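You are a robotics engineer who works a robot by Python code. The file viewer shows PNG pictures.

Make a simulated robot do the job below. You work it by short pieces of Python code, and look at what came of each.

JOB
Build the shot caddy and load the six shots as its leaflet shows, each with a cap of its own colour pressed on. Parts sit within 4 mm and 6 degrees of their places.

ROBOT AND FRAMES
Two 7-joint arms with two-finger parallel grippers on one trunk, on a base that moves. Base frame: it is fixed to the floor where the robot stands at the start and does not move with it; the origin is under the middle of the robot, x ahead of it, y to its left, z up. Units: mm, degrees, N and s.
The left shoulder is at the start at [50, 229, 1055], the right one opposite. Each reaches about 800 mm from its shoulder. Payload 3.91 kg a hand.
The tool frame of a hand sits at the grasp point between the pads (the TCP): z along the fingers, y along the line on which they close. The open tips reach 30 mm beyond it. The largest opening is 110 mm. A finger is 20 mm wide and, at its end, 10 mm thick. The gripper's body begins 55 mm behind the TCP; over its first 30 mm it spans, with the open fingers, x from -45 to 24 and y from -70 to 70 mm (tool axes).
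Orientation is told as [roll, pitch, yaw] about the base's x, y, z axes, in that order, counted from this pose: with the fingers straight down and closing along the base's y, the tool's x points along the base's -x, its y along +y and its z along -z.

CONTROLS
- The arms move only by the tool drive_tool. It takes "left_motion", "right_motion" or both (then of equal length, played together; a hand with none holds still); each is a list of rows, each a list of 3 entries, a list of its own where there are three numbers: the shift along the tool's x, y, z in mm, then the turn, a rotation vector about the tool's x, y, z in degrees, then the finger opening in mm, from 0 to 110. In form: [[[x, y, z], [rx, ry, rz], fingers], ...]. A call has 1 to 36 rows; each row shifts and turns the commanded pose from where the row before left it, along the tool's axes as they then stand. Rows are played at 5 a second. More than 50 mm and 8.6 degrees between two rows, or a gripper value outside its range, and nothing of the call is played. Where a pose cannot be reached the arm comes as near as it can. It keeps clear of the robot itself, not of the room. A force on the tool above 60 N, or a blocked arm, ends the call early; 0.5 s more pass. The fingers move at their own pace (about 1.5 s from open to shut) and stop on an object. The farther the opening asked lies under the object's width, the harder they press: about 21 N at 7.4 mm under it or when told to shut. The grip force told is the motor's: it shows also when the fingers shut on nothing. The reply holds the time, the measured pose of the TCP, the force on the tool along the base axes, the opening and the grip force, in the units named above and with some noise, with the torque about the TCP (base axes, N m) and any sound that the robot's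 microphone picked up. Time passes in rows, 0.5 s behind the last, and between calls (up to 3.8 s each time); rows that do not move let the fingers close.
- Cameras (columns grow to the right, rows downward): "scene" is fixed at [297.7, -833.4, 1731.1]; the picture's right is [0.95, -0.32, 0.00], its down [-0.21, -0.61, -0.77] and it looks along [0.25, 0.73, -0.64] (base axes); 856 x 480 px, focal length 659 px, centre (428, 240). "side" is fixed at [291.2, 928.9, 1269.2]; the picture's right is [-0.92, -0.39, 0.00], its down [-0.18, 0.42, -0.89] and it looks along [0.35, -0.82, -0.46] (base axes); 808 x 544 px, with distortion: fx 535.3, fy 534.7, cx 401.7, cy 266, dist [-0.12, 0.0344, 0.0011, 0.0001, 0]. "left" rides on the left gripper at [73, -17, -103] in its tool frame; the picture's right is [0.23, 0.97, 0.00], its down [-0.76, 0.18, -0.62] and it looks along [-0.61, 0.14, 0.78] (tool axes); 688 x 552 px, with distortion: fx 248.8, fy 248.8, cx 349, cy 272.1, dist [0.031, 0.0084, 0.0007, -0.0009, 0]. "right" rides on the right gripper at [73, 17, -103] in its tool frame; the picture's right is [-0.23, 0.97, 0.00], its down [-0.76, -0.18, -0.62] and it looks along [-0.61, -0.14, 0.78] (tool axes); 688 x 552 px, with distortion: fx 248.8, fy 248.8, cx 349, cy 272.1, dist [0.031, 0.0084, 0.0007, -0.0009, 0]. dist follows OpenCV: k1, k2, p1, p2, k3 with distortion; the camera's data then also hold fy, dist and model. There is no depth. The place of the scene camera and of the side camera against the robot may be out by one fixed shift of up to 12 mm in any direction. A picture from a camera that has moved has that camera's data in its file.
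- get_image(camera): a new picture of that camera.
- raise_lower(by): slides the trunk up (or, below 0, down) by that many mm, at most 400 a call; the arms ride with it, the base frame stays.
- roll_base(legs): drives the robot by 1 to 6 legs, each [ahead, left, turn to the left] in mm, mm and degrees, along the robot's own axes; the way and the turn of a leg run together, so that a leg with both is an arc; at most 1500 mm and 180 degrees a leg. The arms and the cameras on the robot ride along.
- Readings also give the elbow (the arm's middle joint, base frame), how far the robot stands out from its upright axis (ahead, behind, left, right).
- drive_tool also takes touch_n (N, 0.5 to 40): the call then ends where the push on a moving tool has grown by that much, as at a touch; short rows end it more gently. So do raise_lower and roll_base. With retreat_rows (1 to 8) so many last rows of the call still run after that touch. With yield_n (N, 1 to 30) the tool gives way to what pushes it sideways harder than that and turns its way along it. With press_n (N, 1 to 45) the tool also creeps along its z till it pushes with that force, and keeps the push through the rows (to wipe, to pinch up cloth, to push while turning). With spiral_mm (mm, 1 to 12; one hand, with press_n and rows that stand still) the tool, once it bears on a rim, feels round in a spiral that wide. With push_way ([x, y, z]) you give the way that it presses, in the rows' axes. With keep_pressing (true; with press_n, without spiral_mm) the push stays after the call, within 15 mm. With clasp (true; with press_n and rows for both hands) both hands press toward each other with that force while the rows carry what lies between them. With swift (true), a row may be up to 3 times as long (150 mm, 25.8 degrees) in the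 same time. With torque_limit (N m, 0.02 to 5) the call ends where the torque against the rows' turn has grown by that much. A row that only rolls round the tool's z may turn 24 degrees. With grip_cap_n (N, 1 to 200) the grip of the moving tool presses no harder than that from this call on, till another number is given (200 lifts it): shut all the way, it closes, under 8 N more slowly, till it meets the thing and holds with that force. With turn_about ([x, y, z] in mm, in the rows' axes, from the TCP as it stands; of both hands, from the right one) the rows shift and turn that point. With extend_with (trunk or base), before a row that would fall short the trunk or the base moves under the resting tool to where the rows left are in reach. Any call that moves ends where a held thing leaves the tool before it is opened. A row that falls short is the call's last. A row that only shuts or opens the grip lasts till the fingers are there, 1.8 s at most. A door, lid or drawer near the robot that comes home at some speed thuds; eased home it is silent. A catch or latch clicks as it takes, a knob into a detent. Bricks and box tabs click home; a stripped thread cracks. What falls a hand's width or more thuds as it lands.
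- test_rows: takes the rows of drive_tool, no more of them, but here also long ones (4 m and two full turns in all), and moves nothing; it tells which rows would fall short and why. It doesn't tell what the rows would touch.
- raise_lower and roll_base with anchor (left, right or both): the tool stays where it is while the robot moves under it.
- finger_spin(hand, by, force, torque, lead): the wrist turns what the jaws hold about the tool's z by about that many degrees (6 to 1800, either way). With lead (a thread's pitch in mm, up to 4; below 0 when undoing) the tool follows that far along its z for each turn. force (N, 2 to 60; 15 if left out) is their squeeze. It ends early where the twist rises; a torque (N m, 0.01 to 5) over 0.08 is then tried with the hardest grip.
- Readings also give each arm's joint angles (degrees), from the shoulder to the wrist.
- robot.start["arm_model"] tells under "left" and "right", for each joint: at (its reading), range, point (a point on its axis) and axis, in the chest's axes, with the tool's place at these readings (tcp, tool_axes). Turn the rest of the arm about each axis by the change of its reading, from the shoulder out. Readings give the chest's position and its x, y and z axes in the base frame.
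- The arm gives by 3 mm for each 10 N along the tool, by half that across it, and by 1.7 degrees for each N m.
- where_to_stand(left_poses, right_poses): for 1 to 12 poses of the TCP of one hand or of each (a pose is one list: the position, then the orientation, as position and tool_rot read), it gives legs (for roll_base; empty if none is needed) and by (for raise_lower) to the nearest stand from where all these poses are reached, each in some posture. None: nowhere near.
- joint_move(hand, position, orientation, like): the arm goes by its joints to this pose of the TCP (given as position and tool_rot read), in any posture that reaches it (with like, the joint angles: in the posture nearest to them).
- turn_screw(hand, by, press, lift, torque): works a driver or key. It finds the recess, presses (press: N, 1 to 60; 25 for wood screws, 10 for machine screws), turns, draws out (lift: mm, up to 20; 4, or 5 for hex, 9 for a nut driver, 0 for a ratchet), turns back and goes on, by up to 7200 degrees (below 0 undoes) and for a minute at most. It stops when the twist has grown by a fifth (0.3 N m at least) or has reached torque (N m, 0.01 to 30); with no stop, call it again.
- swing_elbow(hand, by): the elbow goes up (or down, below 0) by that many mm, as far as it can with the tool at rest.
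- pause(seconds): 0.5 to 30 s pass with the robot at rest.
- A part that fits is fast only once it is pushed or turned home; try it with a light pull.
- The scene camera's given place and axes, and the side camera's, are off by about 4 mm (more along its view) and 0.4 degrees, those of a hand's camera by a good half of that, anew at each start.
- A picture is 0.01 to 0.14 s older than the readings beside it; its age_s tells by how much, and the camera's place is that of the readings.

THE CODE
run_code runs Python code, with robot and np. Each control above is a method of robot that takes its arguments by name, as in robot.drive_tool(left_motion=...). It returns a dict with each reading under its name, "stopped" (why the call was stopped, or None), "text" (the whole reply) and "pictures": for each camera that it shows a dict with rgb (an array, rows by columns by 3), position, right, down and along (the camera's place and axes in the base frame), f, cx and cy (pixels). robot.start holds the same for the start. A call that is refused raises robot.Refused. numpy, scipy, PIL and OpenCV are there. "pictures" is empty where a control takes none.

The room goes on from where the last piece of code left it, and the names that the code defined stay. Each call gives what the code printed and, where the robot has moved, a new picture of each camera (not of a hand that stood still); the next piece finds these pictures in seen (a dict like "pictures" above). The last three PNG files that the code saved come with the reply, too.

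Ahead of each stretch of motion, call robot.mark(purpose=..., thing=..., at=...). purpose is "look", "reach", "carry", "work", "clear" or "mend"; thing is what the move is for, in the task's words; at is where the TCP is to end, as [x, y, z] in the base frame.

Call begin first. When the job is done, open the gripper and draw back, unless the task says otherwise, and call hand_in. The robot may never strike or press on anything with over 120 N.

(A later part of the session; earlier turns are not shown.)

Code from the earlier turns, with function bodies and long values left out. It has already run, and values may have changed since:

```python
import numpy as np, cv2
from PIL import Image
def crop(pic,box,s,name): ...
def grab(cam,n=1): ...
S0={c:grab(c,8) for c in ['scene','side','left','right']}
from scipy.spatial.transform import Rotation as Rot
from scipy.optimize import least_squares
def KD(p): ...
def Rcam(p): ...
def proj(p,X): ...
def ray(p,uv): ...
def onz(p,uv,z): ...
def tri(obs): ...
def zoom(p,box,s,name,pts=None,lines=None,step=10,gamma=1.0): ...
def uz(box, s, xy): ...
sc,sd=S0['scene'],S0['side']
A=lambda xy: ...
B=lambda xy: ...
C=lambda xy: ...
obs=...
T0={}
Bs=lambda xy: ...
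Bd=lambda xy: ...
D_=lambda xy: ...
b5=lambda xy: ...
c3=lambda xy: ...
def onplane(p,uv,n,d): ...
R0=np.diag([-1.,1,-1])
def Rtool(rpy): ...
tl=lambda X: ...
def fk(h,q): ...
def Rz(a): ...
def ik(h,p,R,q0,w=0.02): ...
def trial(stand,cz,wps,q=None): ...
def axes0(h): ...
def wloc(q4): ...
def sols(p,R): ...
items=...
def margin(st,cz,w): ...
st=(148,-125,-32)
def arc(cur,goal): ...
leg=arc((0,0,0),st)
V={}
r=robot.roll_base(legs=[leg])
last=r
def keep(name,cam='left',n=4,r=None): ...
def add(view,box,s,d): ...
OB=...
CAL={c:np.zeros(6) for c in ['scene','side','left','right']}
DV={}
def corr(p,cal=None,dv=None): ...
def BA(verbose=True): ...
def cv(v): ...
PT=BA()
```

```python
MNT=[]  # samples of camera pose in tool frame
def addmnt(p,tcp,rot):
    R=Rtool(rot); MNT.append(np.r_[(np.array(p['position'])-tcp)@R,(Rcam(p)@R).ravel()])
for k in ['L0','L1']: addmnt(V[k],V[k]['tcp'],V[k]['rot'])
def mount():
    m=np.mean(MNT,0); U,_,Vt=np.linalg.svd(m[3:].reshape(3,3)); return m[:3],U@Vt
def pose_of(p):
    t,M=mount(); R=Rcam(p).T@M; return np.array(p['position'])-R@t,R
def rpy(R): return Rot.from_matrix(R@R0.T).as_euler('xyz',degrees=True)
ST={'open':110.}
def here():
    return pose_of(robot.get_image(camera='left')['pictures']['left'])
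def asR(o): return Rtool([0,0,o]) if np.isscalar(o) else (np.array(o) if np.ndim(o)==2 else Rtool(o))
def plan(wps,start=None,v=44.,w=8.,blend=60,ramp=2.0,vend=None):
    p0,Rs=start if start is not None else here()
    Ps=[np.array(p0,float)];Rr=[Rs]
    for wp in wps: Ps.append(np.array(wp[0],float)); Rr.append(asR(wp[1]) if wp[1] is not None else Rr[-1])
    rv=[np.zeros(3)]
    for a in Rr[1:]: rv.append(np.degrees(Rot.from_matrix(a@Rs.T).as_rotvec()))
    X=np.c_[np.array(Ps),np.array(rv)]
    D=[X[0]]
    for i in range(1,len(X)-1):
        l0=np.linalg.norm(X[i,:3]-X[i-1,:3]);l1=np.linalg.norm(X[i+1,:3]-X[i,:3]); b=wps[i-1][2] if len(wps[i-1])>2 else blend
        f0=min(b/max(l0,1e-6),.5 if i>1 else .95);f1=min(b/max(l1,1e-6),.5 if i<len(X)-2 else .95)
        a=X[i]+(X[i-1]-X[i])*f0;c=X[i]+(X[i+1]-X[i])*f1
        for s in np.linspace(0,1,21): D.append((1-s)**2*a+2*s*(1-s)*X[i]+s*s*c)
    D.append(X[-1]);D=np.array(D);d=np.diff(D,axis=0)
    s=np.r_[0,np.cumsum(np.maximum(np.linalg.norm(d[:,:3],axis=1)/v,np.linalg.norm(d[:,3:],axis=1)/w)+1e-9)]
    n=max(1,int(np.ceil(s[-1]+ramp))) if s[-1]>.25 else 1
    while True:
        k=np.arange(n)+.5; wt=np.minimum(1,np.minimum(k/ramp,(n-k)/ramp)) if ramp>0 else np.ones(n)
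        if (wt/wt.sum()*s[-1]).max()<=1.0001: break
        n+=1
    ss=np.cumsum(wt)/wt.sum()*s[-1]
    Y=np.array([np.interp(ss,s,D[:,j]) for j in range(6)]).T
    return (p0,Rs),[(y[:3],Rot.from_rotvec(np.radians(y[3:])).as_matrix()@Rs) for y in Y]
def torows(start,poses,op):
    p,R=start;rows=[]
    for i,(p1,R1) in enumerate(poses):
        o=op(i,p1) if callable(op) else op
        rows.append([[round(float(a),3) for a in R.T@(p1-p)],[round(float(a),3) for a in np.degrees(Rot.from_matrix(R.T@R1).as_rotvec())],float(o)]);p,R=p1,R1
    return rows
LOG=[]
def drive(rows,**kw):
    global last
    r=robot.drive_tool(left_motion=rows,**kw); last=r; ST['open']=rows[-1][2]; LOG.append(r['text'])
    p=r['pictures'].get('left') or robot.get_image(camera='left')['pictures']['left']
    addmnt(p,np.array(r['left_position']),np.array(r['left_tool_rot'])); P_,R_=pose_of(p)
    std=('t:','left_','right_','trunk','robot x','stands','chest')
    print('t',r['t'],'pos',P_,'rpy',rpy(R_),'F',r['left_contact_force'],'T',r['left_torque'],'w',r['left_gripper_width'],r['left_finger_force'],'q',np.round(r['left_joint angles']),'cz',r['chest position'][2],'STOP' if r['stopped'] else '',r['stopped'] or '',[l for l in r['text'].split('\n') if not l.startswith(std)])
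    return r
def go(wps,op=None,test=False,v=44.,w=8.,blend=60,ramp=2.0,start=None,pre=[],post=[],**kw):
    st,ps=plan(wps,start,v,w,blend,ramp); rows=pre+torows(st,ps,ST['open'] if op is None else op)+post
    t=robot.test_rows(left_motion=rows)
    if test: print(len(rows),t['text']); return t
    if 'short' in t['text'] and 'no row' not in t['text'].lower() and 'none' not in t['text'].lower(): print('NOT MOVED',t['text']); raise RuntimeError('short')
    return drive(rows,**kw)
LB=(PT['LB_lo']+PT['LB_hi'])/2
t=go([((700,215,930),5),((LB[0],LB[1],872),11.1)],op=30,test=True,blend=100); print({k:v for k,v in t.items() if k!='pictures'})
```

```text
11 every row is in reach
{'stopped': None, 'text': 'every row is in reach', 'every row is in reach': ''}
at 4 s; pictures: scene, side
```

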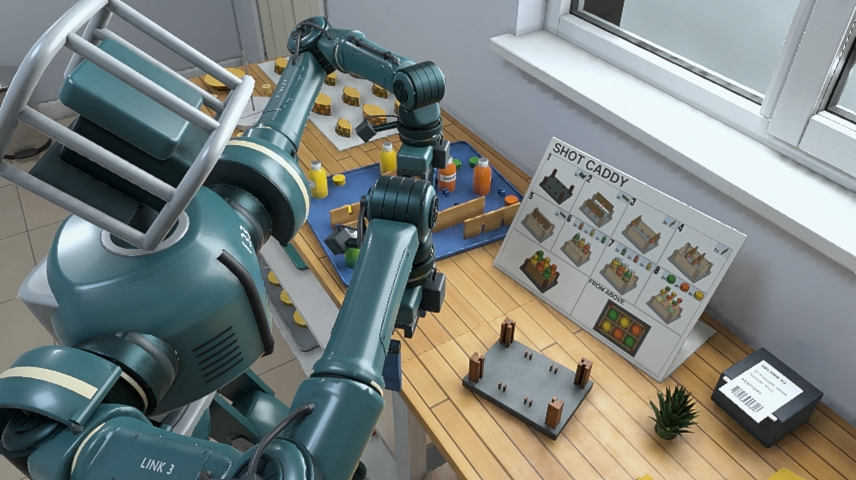

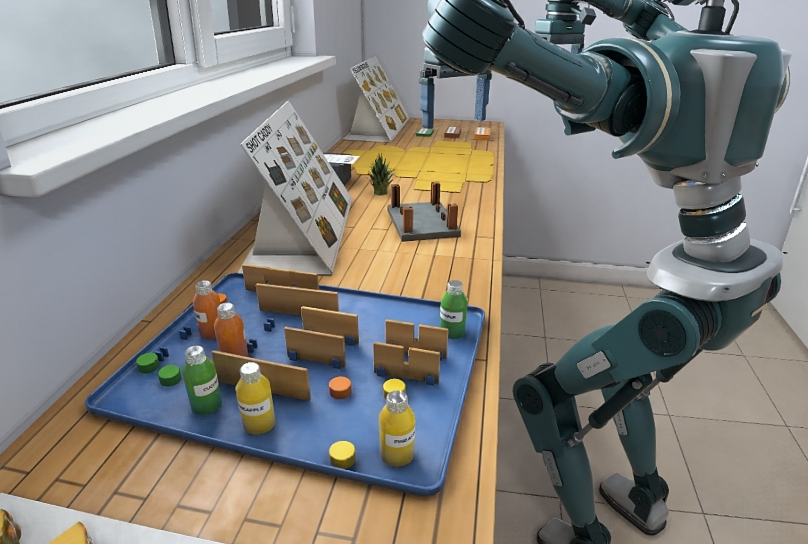

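```python
def go(wps,op=None,test=False,v=44.,w=8.,blend=60,ramp=2.0,start=None,pre=[],post=[],**kw):
    st,ps=plan(wps,start,v,w,blend,ramp); rows=pre+torows(st,ps,ST['open'] if op is None else op)+post
    t=robot.test_rows(left_motion=rows)
    if test: print(len(rows),t['text']); return t
    if not t['text'].startswith('every row is in reach'): print('NOT MOVED',t['text']); raise RuntimeError('short')
    return drive(rows,**kw)
robot.mark(purpose='reach',thing='long wall',at=[749,277,820])
go([((700,215,930),5),((LB[0],LB[1],872),11.1)],op=30,blend=100)
keep('L2')
zoom(cv('L2'),(200,40,520,330),4,'a.png',pts=list(PT.values()))
```

```text
t 6.3 pos [749.17 277.64 871.7 ] rpy [ 0.03  0.09 10.97] F [0.7, 0.0, -0.6] T [0.01, -0.03, 0.01] w 29.8 0.0 q [ 33. 100. -57.  78. 104. -69.  21.] cz 1124.7   ["left joints allow a turn about the tool's z of: [190.0, -150.0]"]
Traceback (most recent call last):
  File "code15", line 11, in <module>
    zoom(cv('L2'),(200,40,520,330),4,'a.png',pts=list(PT.values()))
    ~~~~^^^^^^^^^^^^^^^^^^^^^^^^^^^^^^^^^^^^^^^^^^^^^^^^^^^^^^^^^^^
  File "code3", line 43, in zoom
    for uv in proj(p,pts): cv2.circle(c,f(uv),32,(255,0,255),-1,cv2.LINE_AA,4)
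                           ~~~~~~~~~~^^^^^^^^^^^^^^^^^^^^^^^^^^^^^^^^^^^^^^^^^
cv2.error: OpenCV(4.12.0) :-1: error: (-5:Bad argument) in function 'circle'
> Overload resolution failed:
>  - Can't parse 'center'. Sequence item with index 0 has a wrong type
>  - Can't parse 'center'. Sequence item with index 0 has a wrong type
at 6 s; pictures: scene, left, side
```

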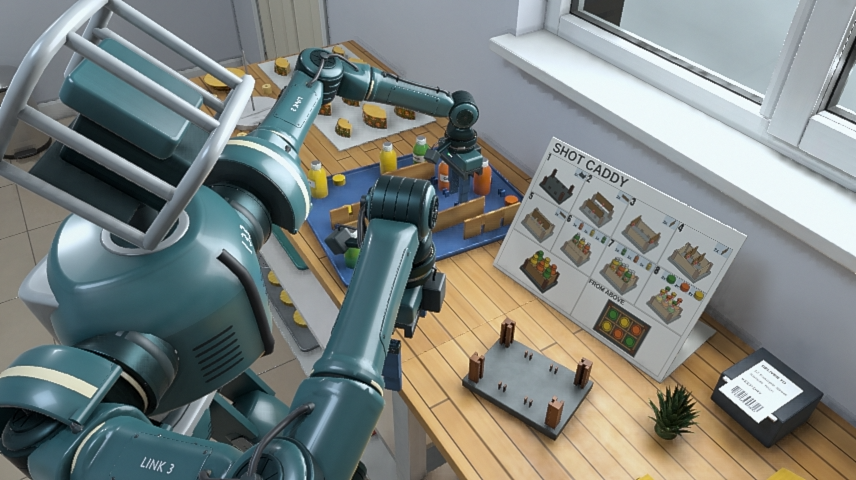

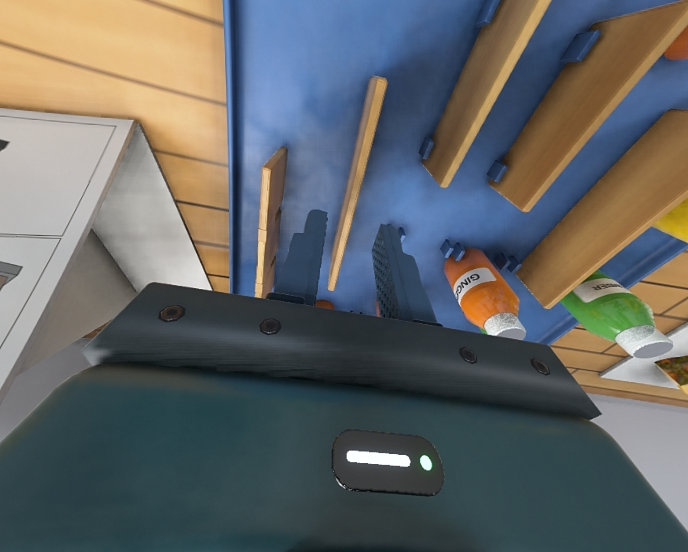

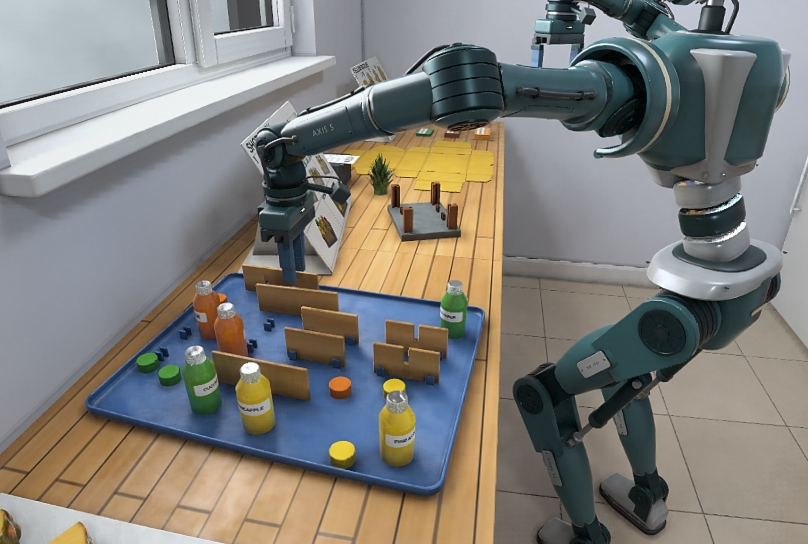

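```python
def zoom(p,box,s,name,pts=None,lines=None,step=10,gamma=1.0):
    im=p['rgb']; x0,y0,x1,y1=[int(v) for v in box]
    x0=max(x0,0);y0=max(y0,0)
    c=cv2.resize(im[y0:y1,x0:x1],None,fx=s,fy=s,interpolation=cv2.INTER_CUBIC).copy()
    if gamma!=1: c=(255*(c/255.)**gamma).astype(np.uint8)
    f=lambda uv:(int(round(((uv[0]-x0+.5)*s-.5)*16)),int(round(((uv[1]-y0+.5)*s-.5)*16)))
    for u in range((x0//step+1)*step,x1,step):
        a=f((u,y0))[0]//16; cv2.line(c,(a,0),(a,7),(255,255,0),1); cv2.putText(c,str(u),(a-12,20),0,.4,(255,255,0),1)
    for v in range((y0//step+1)*step,y1,step):
        a=f((x0,v))[1]//16; cv2.line(c,(0,a),(7,a),(255,255,0),1); cv2.putText(c,str(v),(9,a+4),0,.4,(255,255,0),1)
    def ok(X):
        d=np.atleast_2d(X)-p['position']; return d@p['along']/np.linalg.norm(d,axis=1)>.4
    if pts is not None and len(pts):
        pts=np.array(pts)
        for uv in proj(p,pts[ok(pts)]): cv2.circle(c,f(uv),32,(255,0,255),-1,cv2.LINE_AA,4)
    if lines is not None:
        for L in lines:
            L=np.array(L,float)
            if len(L)==2: L=np.linspace(L[0],L[1],8)
            uv=proj(p,L);o=ok(L)
            for i in range(len(L)-1):
                if o[i] and o[i+1]: cv2.line(c,f(uv[i]),f(uv[i+1]),(0,255,255),1,cv2.LINE_AA,4)
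    if name: Image.fromarray(c).save(name)
    return c
zoom(cv('L2'),(245,60,465,310),6,'a.png',pts=list(PT.values()))
zoom(cv('L2'),(440,130,688,370),5,'b.png',pts=list(PT.values()))
P_,R_=here()
tips=[P_+R_@[x,y,30] for x in(-10,10) for y in(-25,-15,15,25)]
zoom(corr(grab_sd:=dict(grab('side',4),cam='side')),(250,200,340,310),10,'c.png',pts=tips)
```

```text
at 6 s; pictures: a.png, b.png, c.png
```

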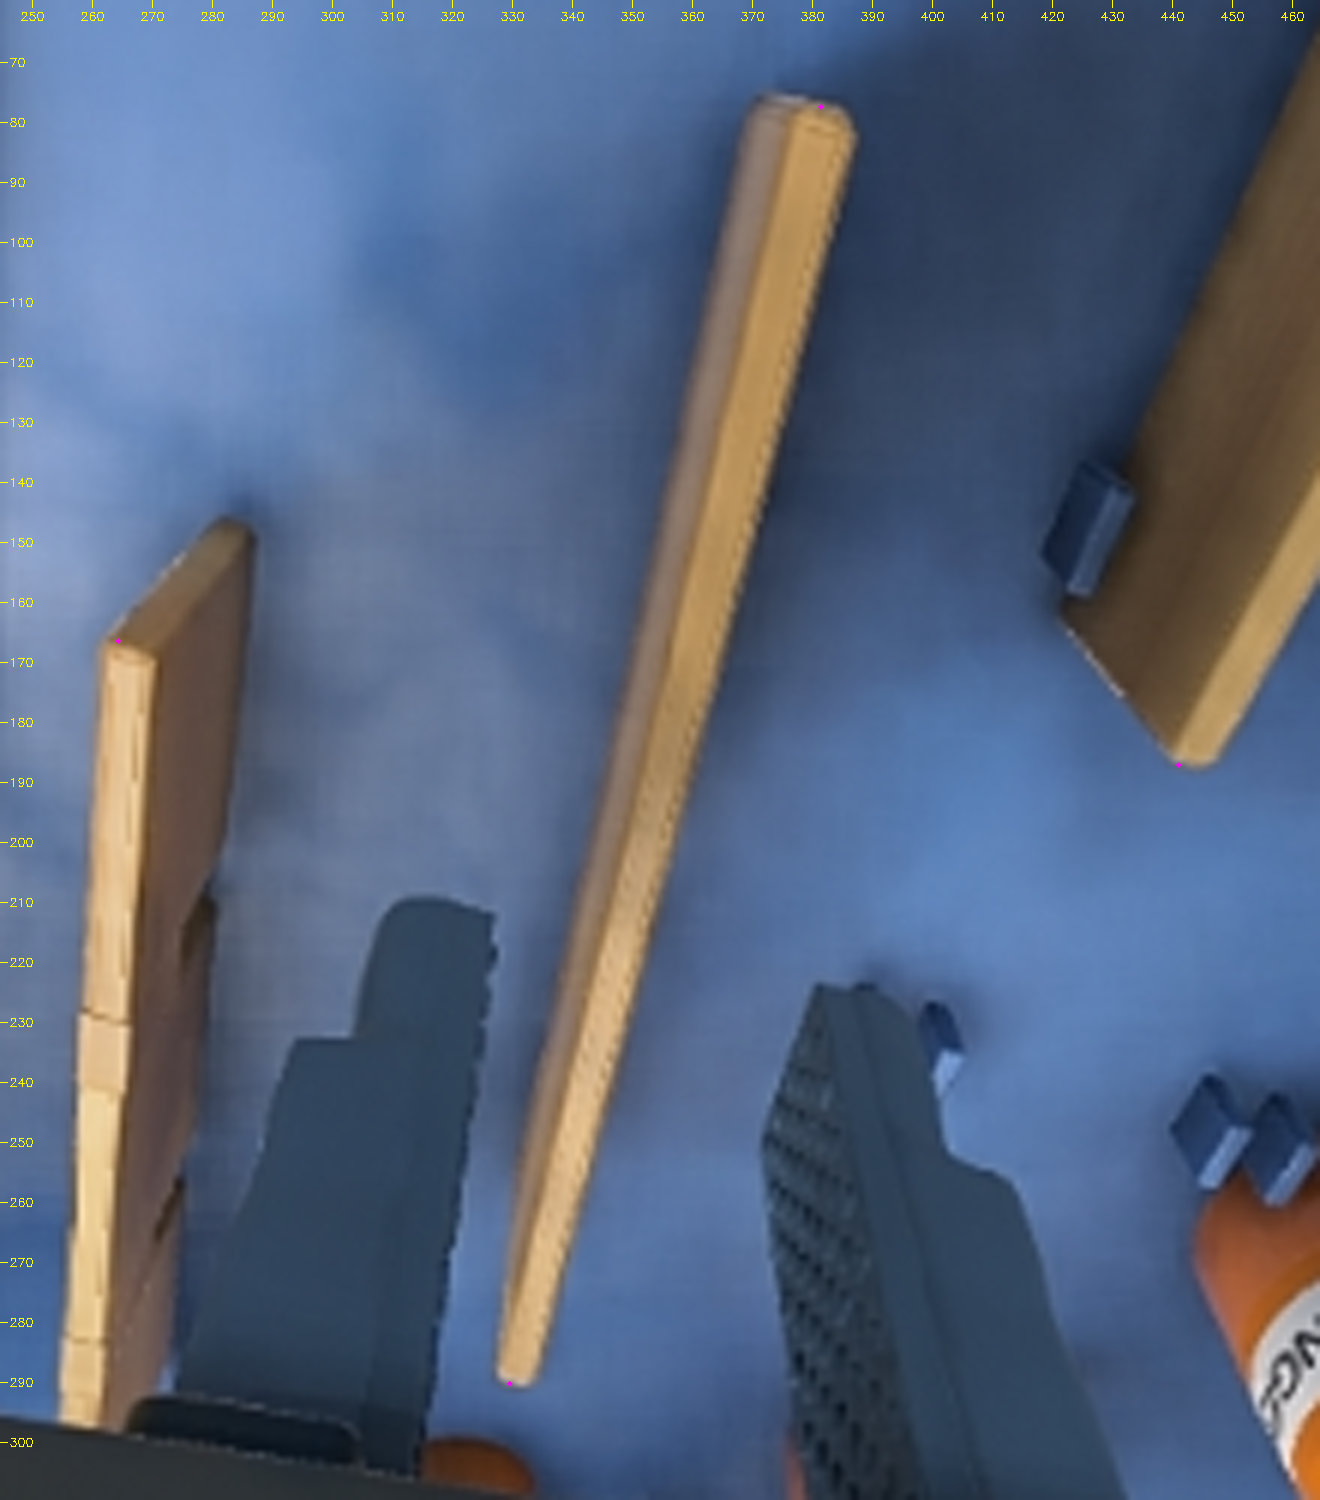

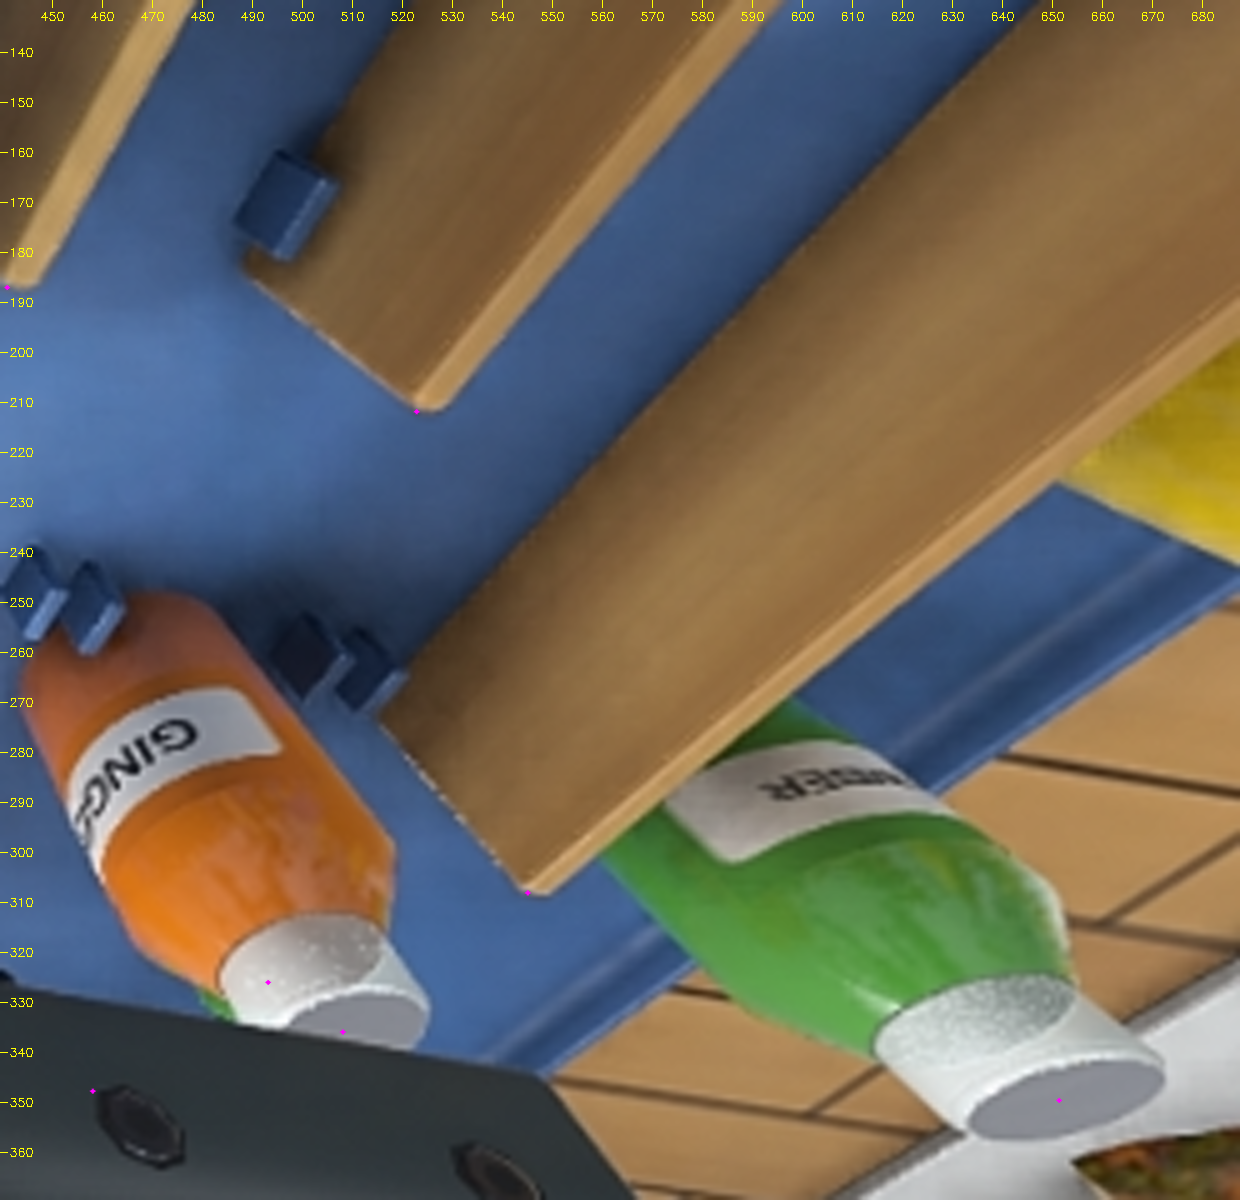

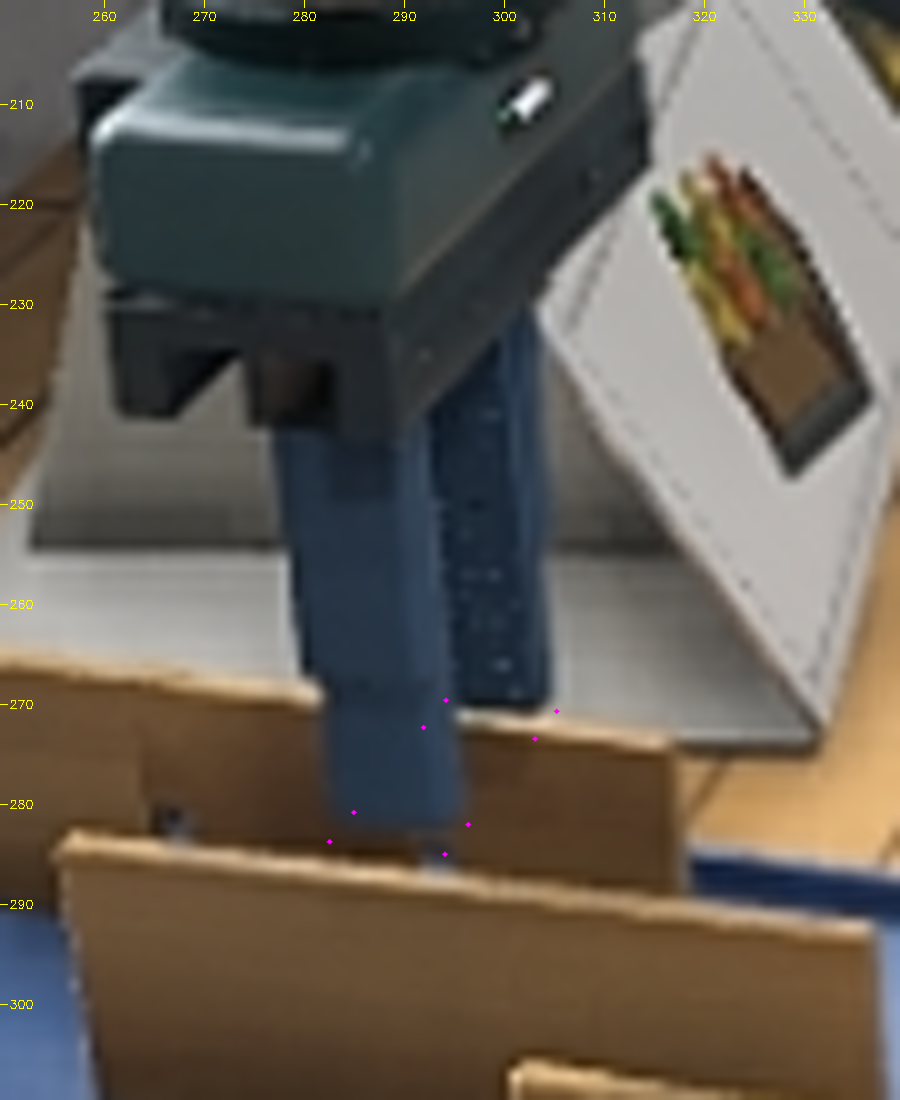

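```python
add('L2',(245,60),6,dict(LB_lo=(822,104),LB_hi=(517,1387),LD_lo=(128,645),S2_hi=(1194,767)))
add('L2',(440,130),5,dict(S1_hi=(431,410),LA_hi=(539,894),G2=(1066,1100)))
PT=BA()
for n in ['LA','LB','LD','S1','S2','D1','D2']:
    d=PT[n+'_hi']-PT[n+'_lo']; print(n,np.linalg.norm(d).round(1),np.degrees(np.arctan2(d[1],d[0])).round(1),(PT[n+'_hi']+PT[n+'_lo'])/2)
print(np.array(MNT)[:,:3])
def toolcam(p,cal=None):
    # the camera in the tool frame
    t,M=mount(); return corr(dict(p,position=t,right=M[0],down=M[1],along=M[2]),cal)
tc=toolcam(V['L2'])
tipsuv=[uz((245,60),6,(497,913)),uz((245,60),6,(817,984))]
print(onplane(tc,tipsuv,[1,0,0],10)); print(onplane(tc,[uz((245,60),6,(762,1148))],[1,0,0],-10))
print(onplane(tc,[uz((215,215),6,(1380,135)),uz((215,175),9,(356,200))],[1,0,0],10))
print(onplane(tc,[uz((215,215),6,(1300,292))],[1,0,0],-10))
# thickness
print(onz(cv('L2'),[uz((245,60),6,x) for x in [(788,135),(857,145),(103,660),(157,668)]],820))
zoom(V['L1'],(225,180,285,290),10,'a.png');zoom(V['L1'],(420,225,500,335),10,'b.png')
```

```text
scene [-0.91  5.98  2.38  0.2  -0.05 -0.  ] sd [3.36 3.76 3.18 0.15 0.13 0.1 ]
side [10.07  0.78  8.17  0.13  0.02 -0.08] sd [2.17 2.94 2.32 0.16 0.12 0.16]
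left [-1.13 -1.01 -0.34  0.14  0.01 -0.09] sd [1.18 1.56 1.79 0.13 0.12 0.1 ]
right [ 2.37  1.71 -0.02  0.17 -0.11  0.2 ] sd [1.42 1.55 1.8  0.15 0.15 0.13]
L0 rms 0.17 [ 0.15  0.09 -0.07  0.01 -0.01  0.  ] []
L1 rms 0.2 [-0.14 -0.03 -0.07 -0.   -0.01  0.01] []
L2 rms 0.15 [-0.07 -0.13  0.13 -0.    0.01 -0.01] []
R0 rms 0.33 [ 0.06  0.08 -0.01  0.    0.    0.  ] [('O1', array([0.  , 1.15]))]
R1 rms 0.19 [ 0.07  0.02  0.01  0.   -0.    0.  ] []
sc rms 0.23 None []
sd rms 0.2 None []
LA 144.7 8.0 [688.5  463.66 820.91]
LB 145.2 11.5 [748.07 276.68 820.82]
LD 147.5 8.7 [814.04 230.71 821.05]
S1 93.1 8.1 [653.97 375.8  820.97]
S2 94.0 8.2 [661.83 316.86 820.55]
D1 95.3 7.5 [515.54 358.07 820.13]
D2 95.6 7.7 [523.3  298.64 820.22]
[[  72.4   -16.5  -105.  ]
 [  73.1   -15.83 -105.5 ]
 [  71.67  -16.99 -103.6 ]]
[[ 10.   -15.58  27.96]
 [ 10.    16.16  27.46]]
[[-10.    16.48  27.95]]
[[ 10.    56.69  27.43]
 [ 10.   -55.52  26.75]]
[[-10.    57.18  27.14]]
[[679.83 260.54 820.  ]
 [678.09 266.04 820.  ]
 [744.08 217.47 820.  ]
 [742.62 222.51 820.  ]]
at 6 s; pictures: a.png, b.png
```

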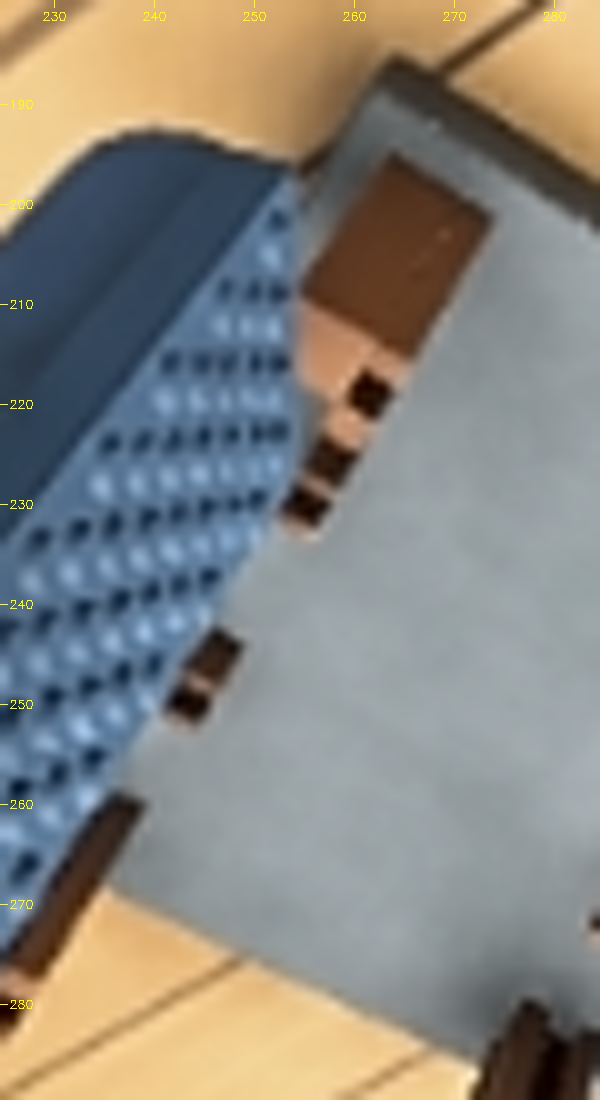

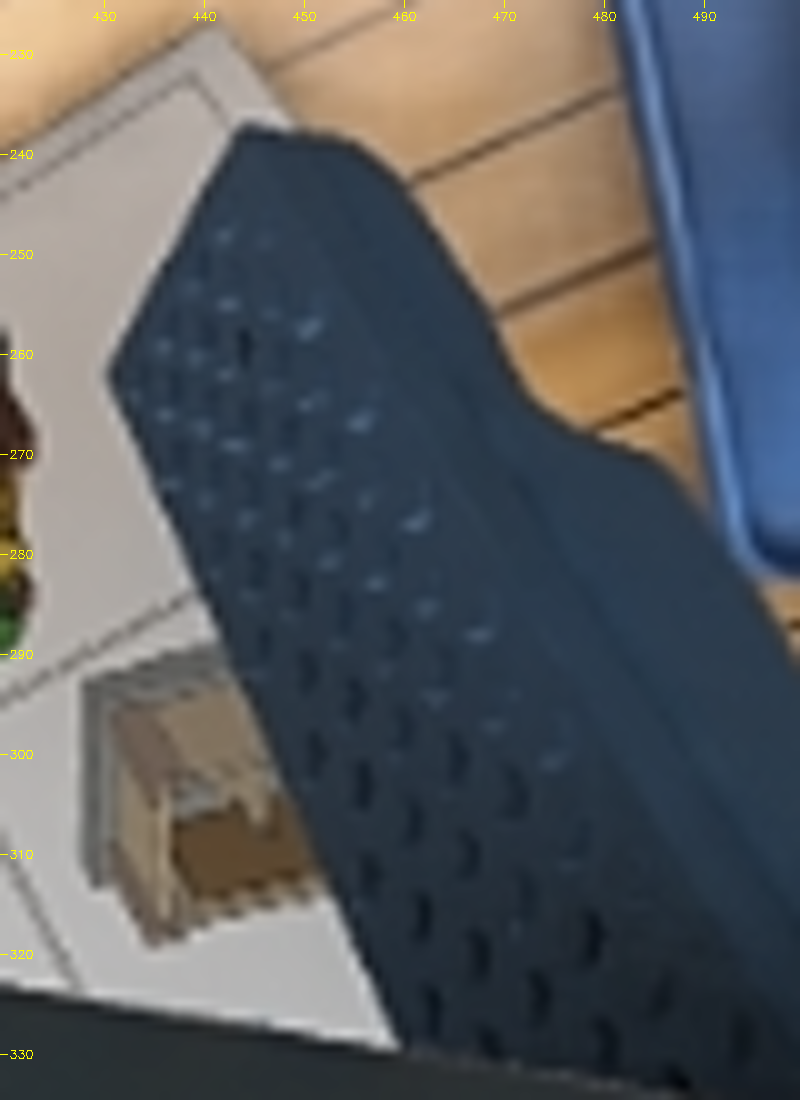

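```python
CAD=dict(c=np.array([702.3,-195.5,0]),yaw=-56.15)
def cad(u,v,z): return CAD['c']+Rz(CAD['yaw'])@[u,v,0]+[0,0,z]
Z=[0,0,0]
LB=(PT['LB_lo']+PT['LB_hi'])/2
go([((LB[0],LB[1],820),11.5)],op=30,v=25,post=[[Z,Z,0]])
keep('L3')
assert 2<last['left_gripper_width']<8
robot.mark(purpose='carry',thing='long wall',at=list(cad(0,52,830)))
go([((LB[0],LB[1],915),11.5,45),((680,100,930),-18,150),(cad(0,52,925),CAD['yaw'],30),(cad(0,52,905),CAD['yaw'])],op=0)
keep('L4')
zoom(cv('L4'),(200,20,500,320),4,'a.png',pts=list(PT.values()))
zoom(cv('L3'),(200,20,500,320),4,'b.png',pts=list(PT.values()))
```

```text
t 8.3 pos [748.93 275.68 819.79] rpy [ 0.05  0.15 11.42] F [0.3, -1.0, 0.3] T [-0.04, 0.0, 0.01] w 5.6 20.5 q [ 30.  96. -60.  75. 104. -63.  22.] cz 1124.7   ["left joints allow a turn about the tool's z of: [190.0, -150.0]"]
t 11.7 pos [ 747.04 -164.67  906.16] rpy [  0.21  -0.22 -55.79] F [-0.5, 0.6, -0.8] T [-0.01, -0.01, -0.02] w 5.6 21.2 q [  65.   43.  -55.   84.   69. -104.    9.] cz 1124.2   ["left joints allow a turn about the tool's z of: [180.0, -170.0]"]
at 12 s; pictures: scene, left, side, a.png, b.png
```

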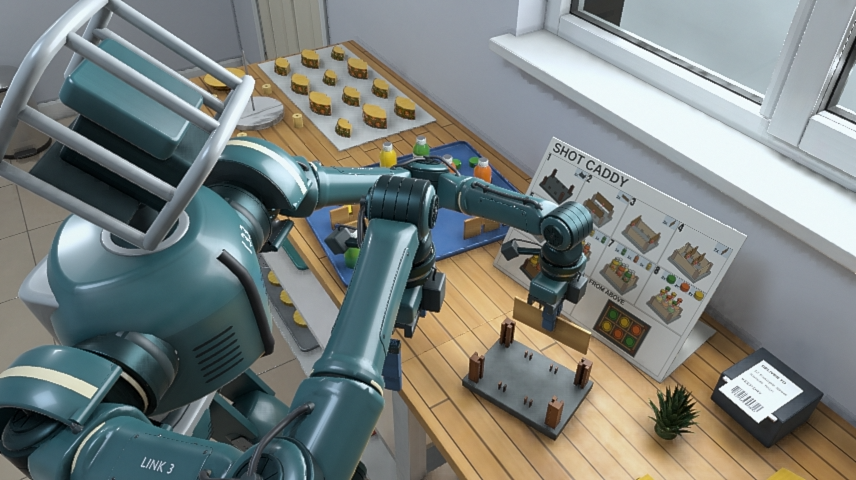

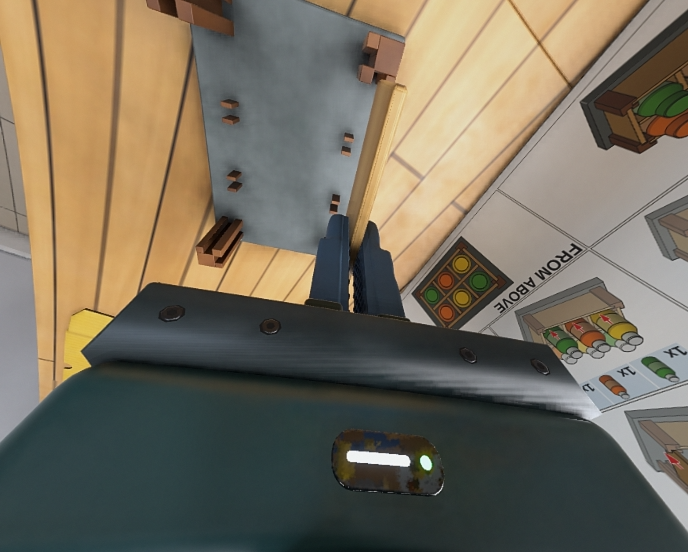

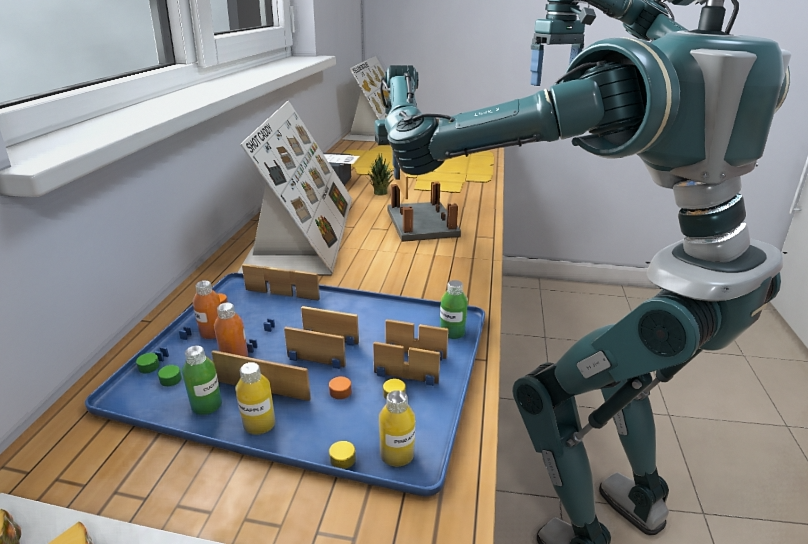

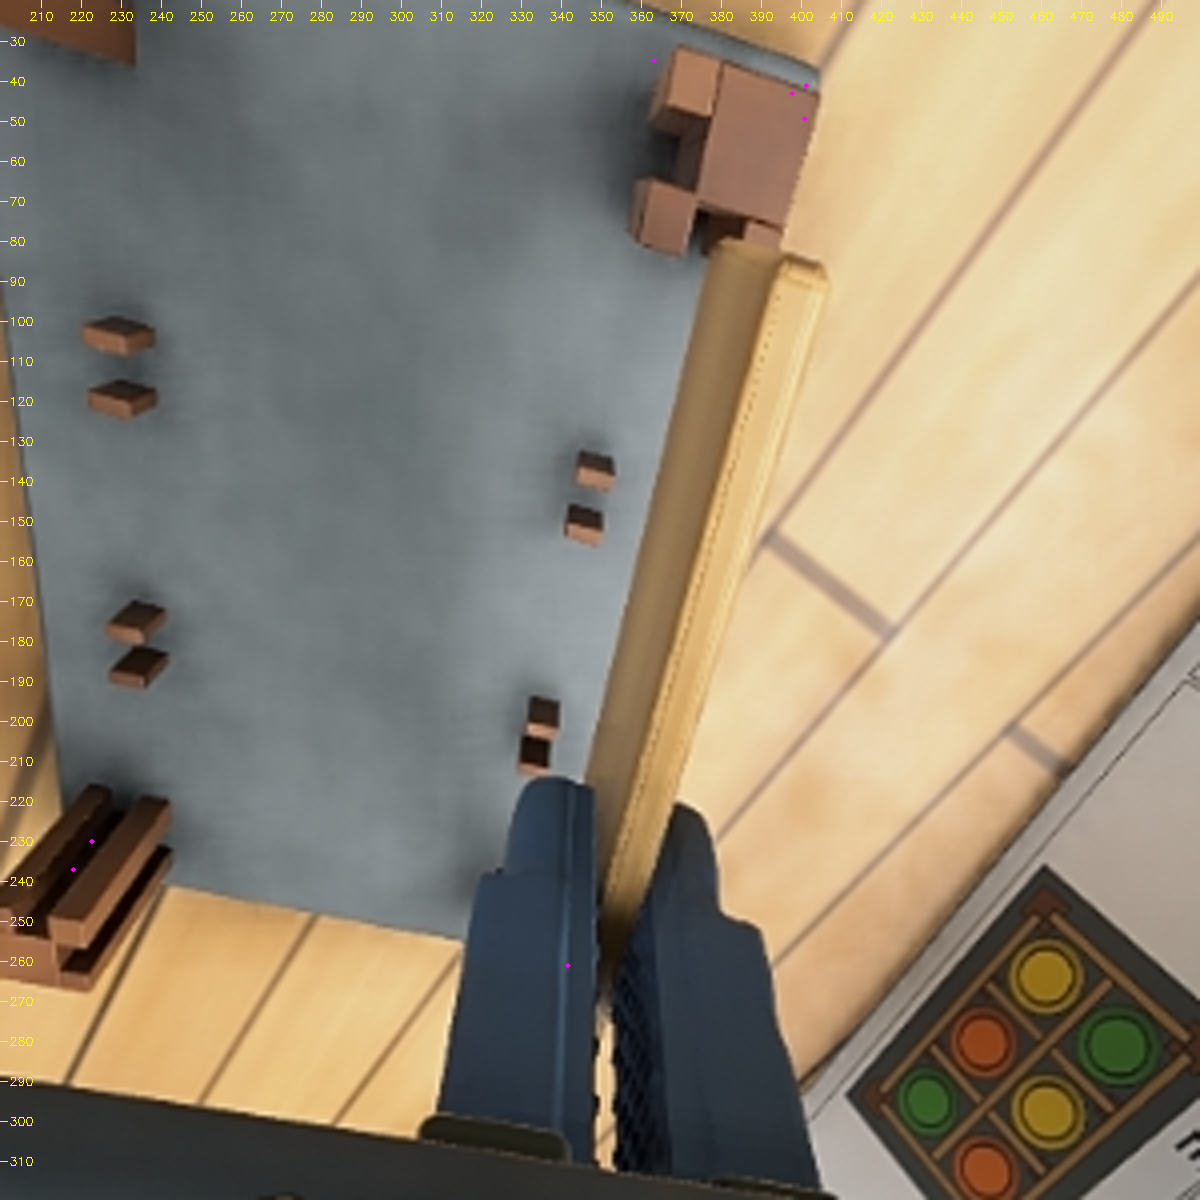

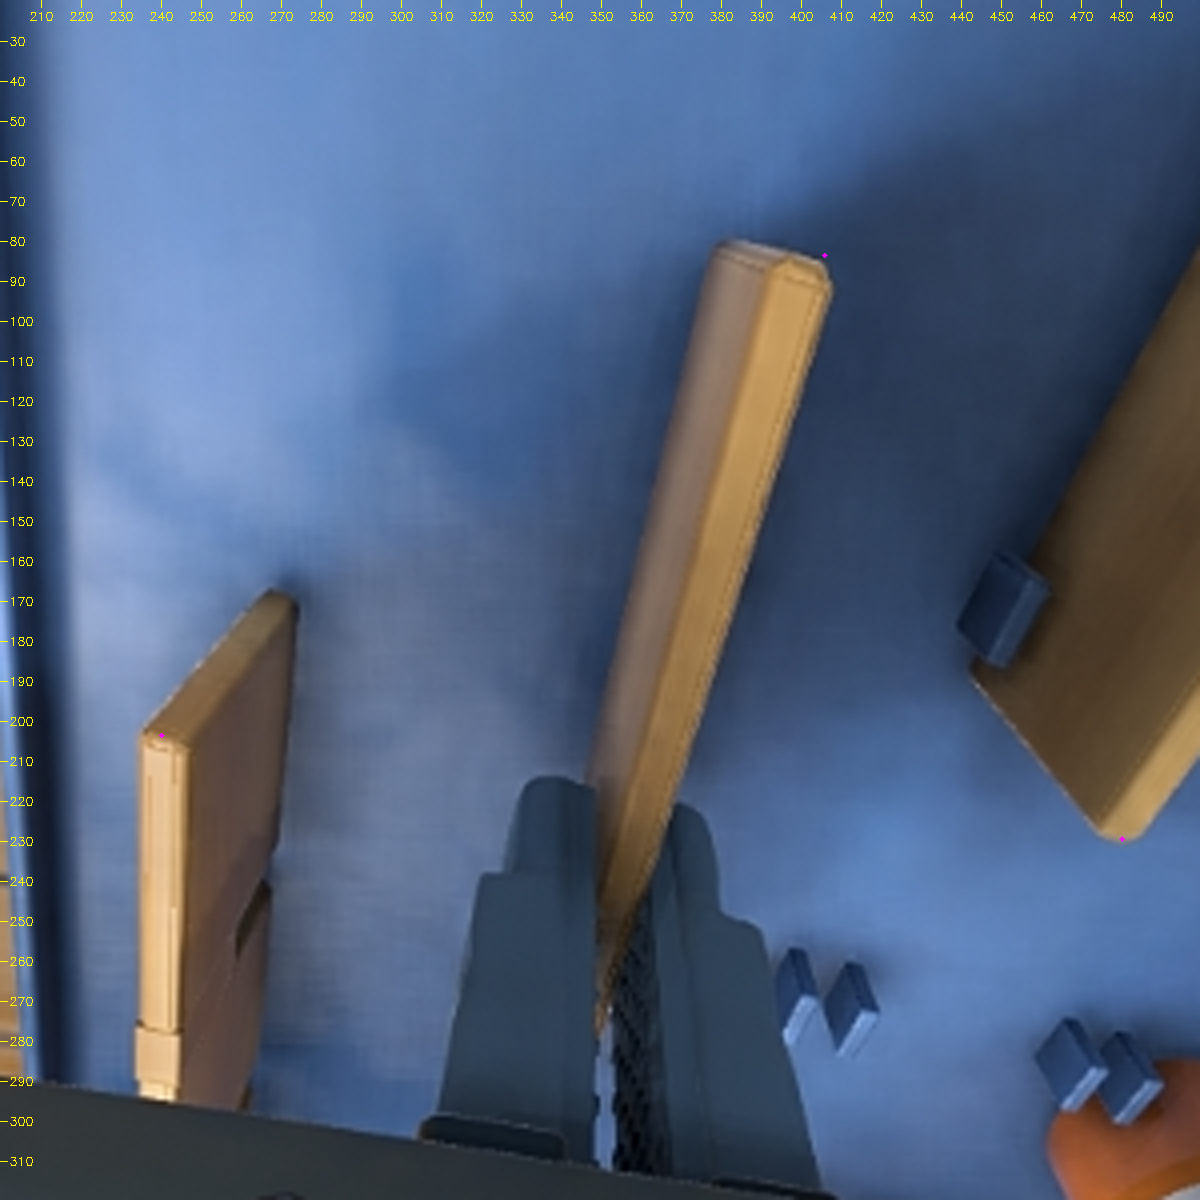

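```python
zoom(V['L4'],(345,20,420,100),14,'a.png',gamma=.7,step=5)
zoom(V['L4'],(185,160,265,280),11,'b.png',gamma=.7,step=5)
V['sc4']=dict(grab('scene',6),cam='scene')
zoom(V['sc4'],(490,285,610,400),10,'c.png',gamma=.8)
```

```text
at 12 s; pictures: a.png, b.png, c.png
```

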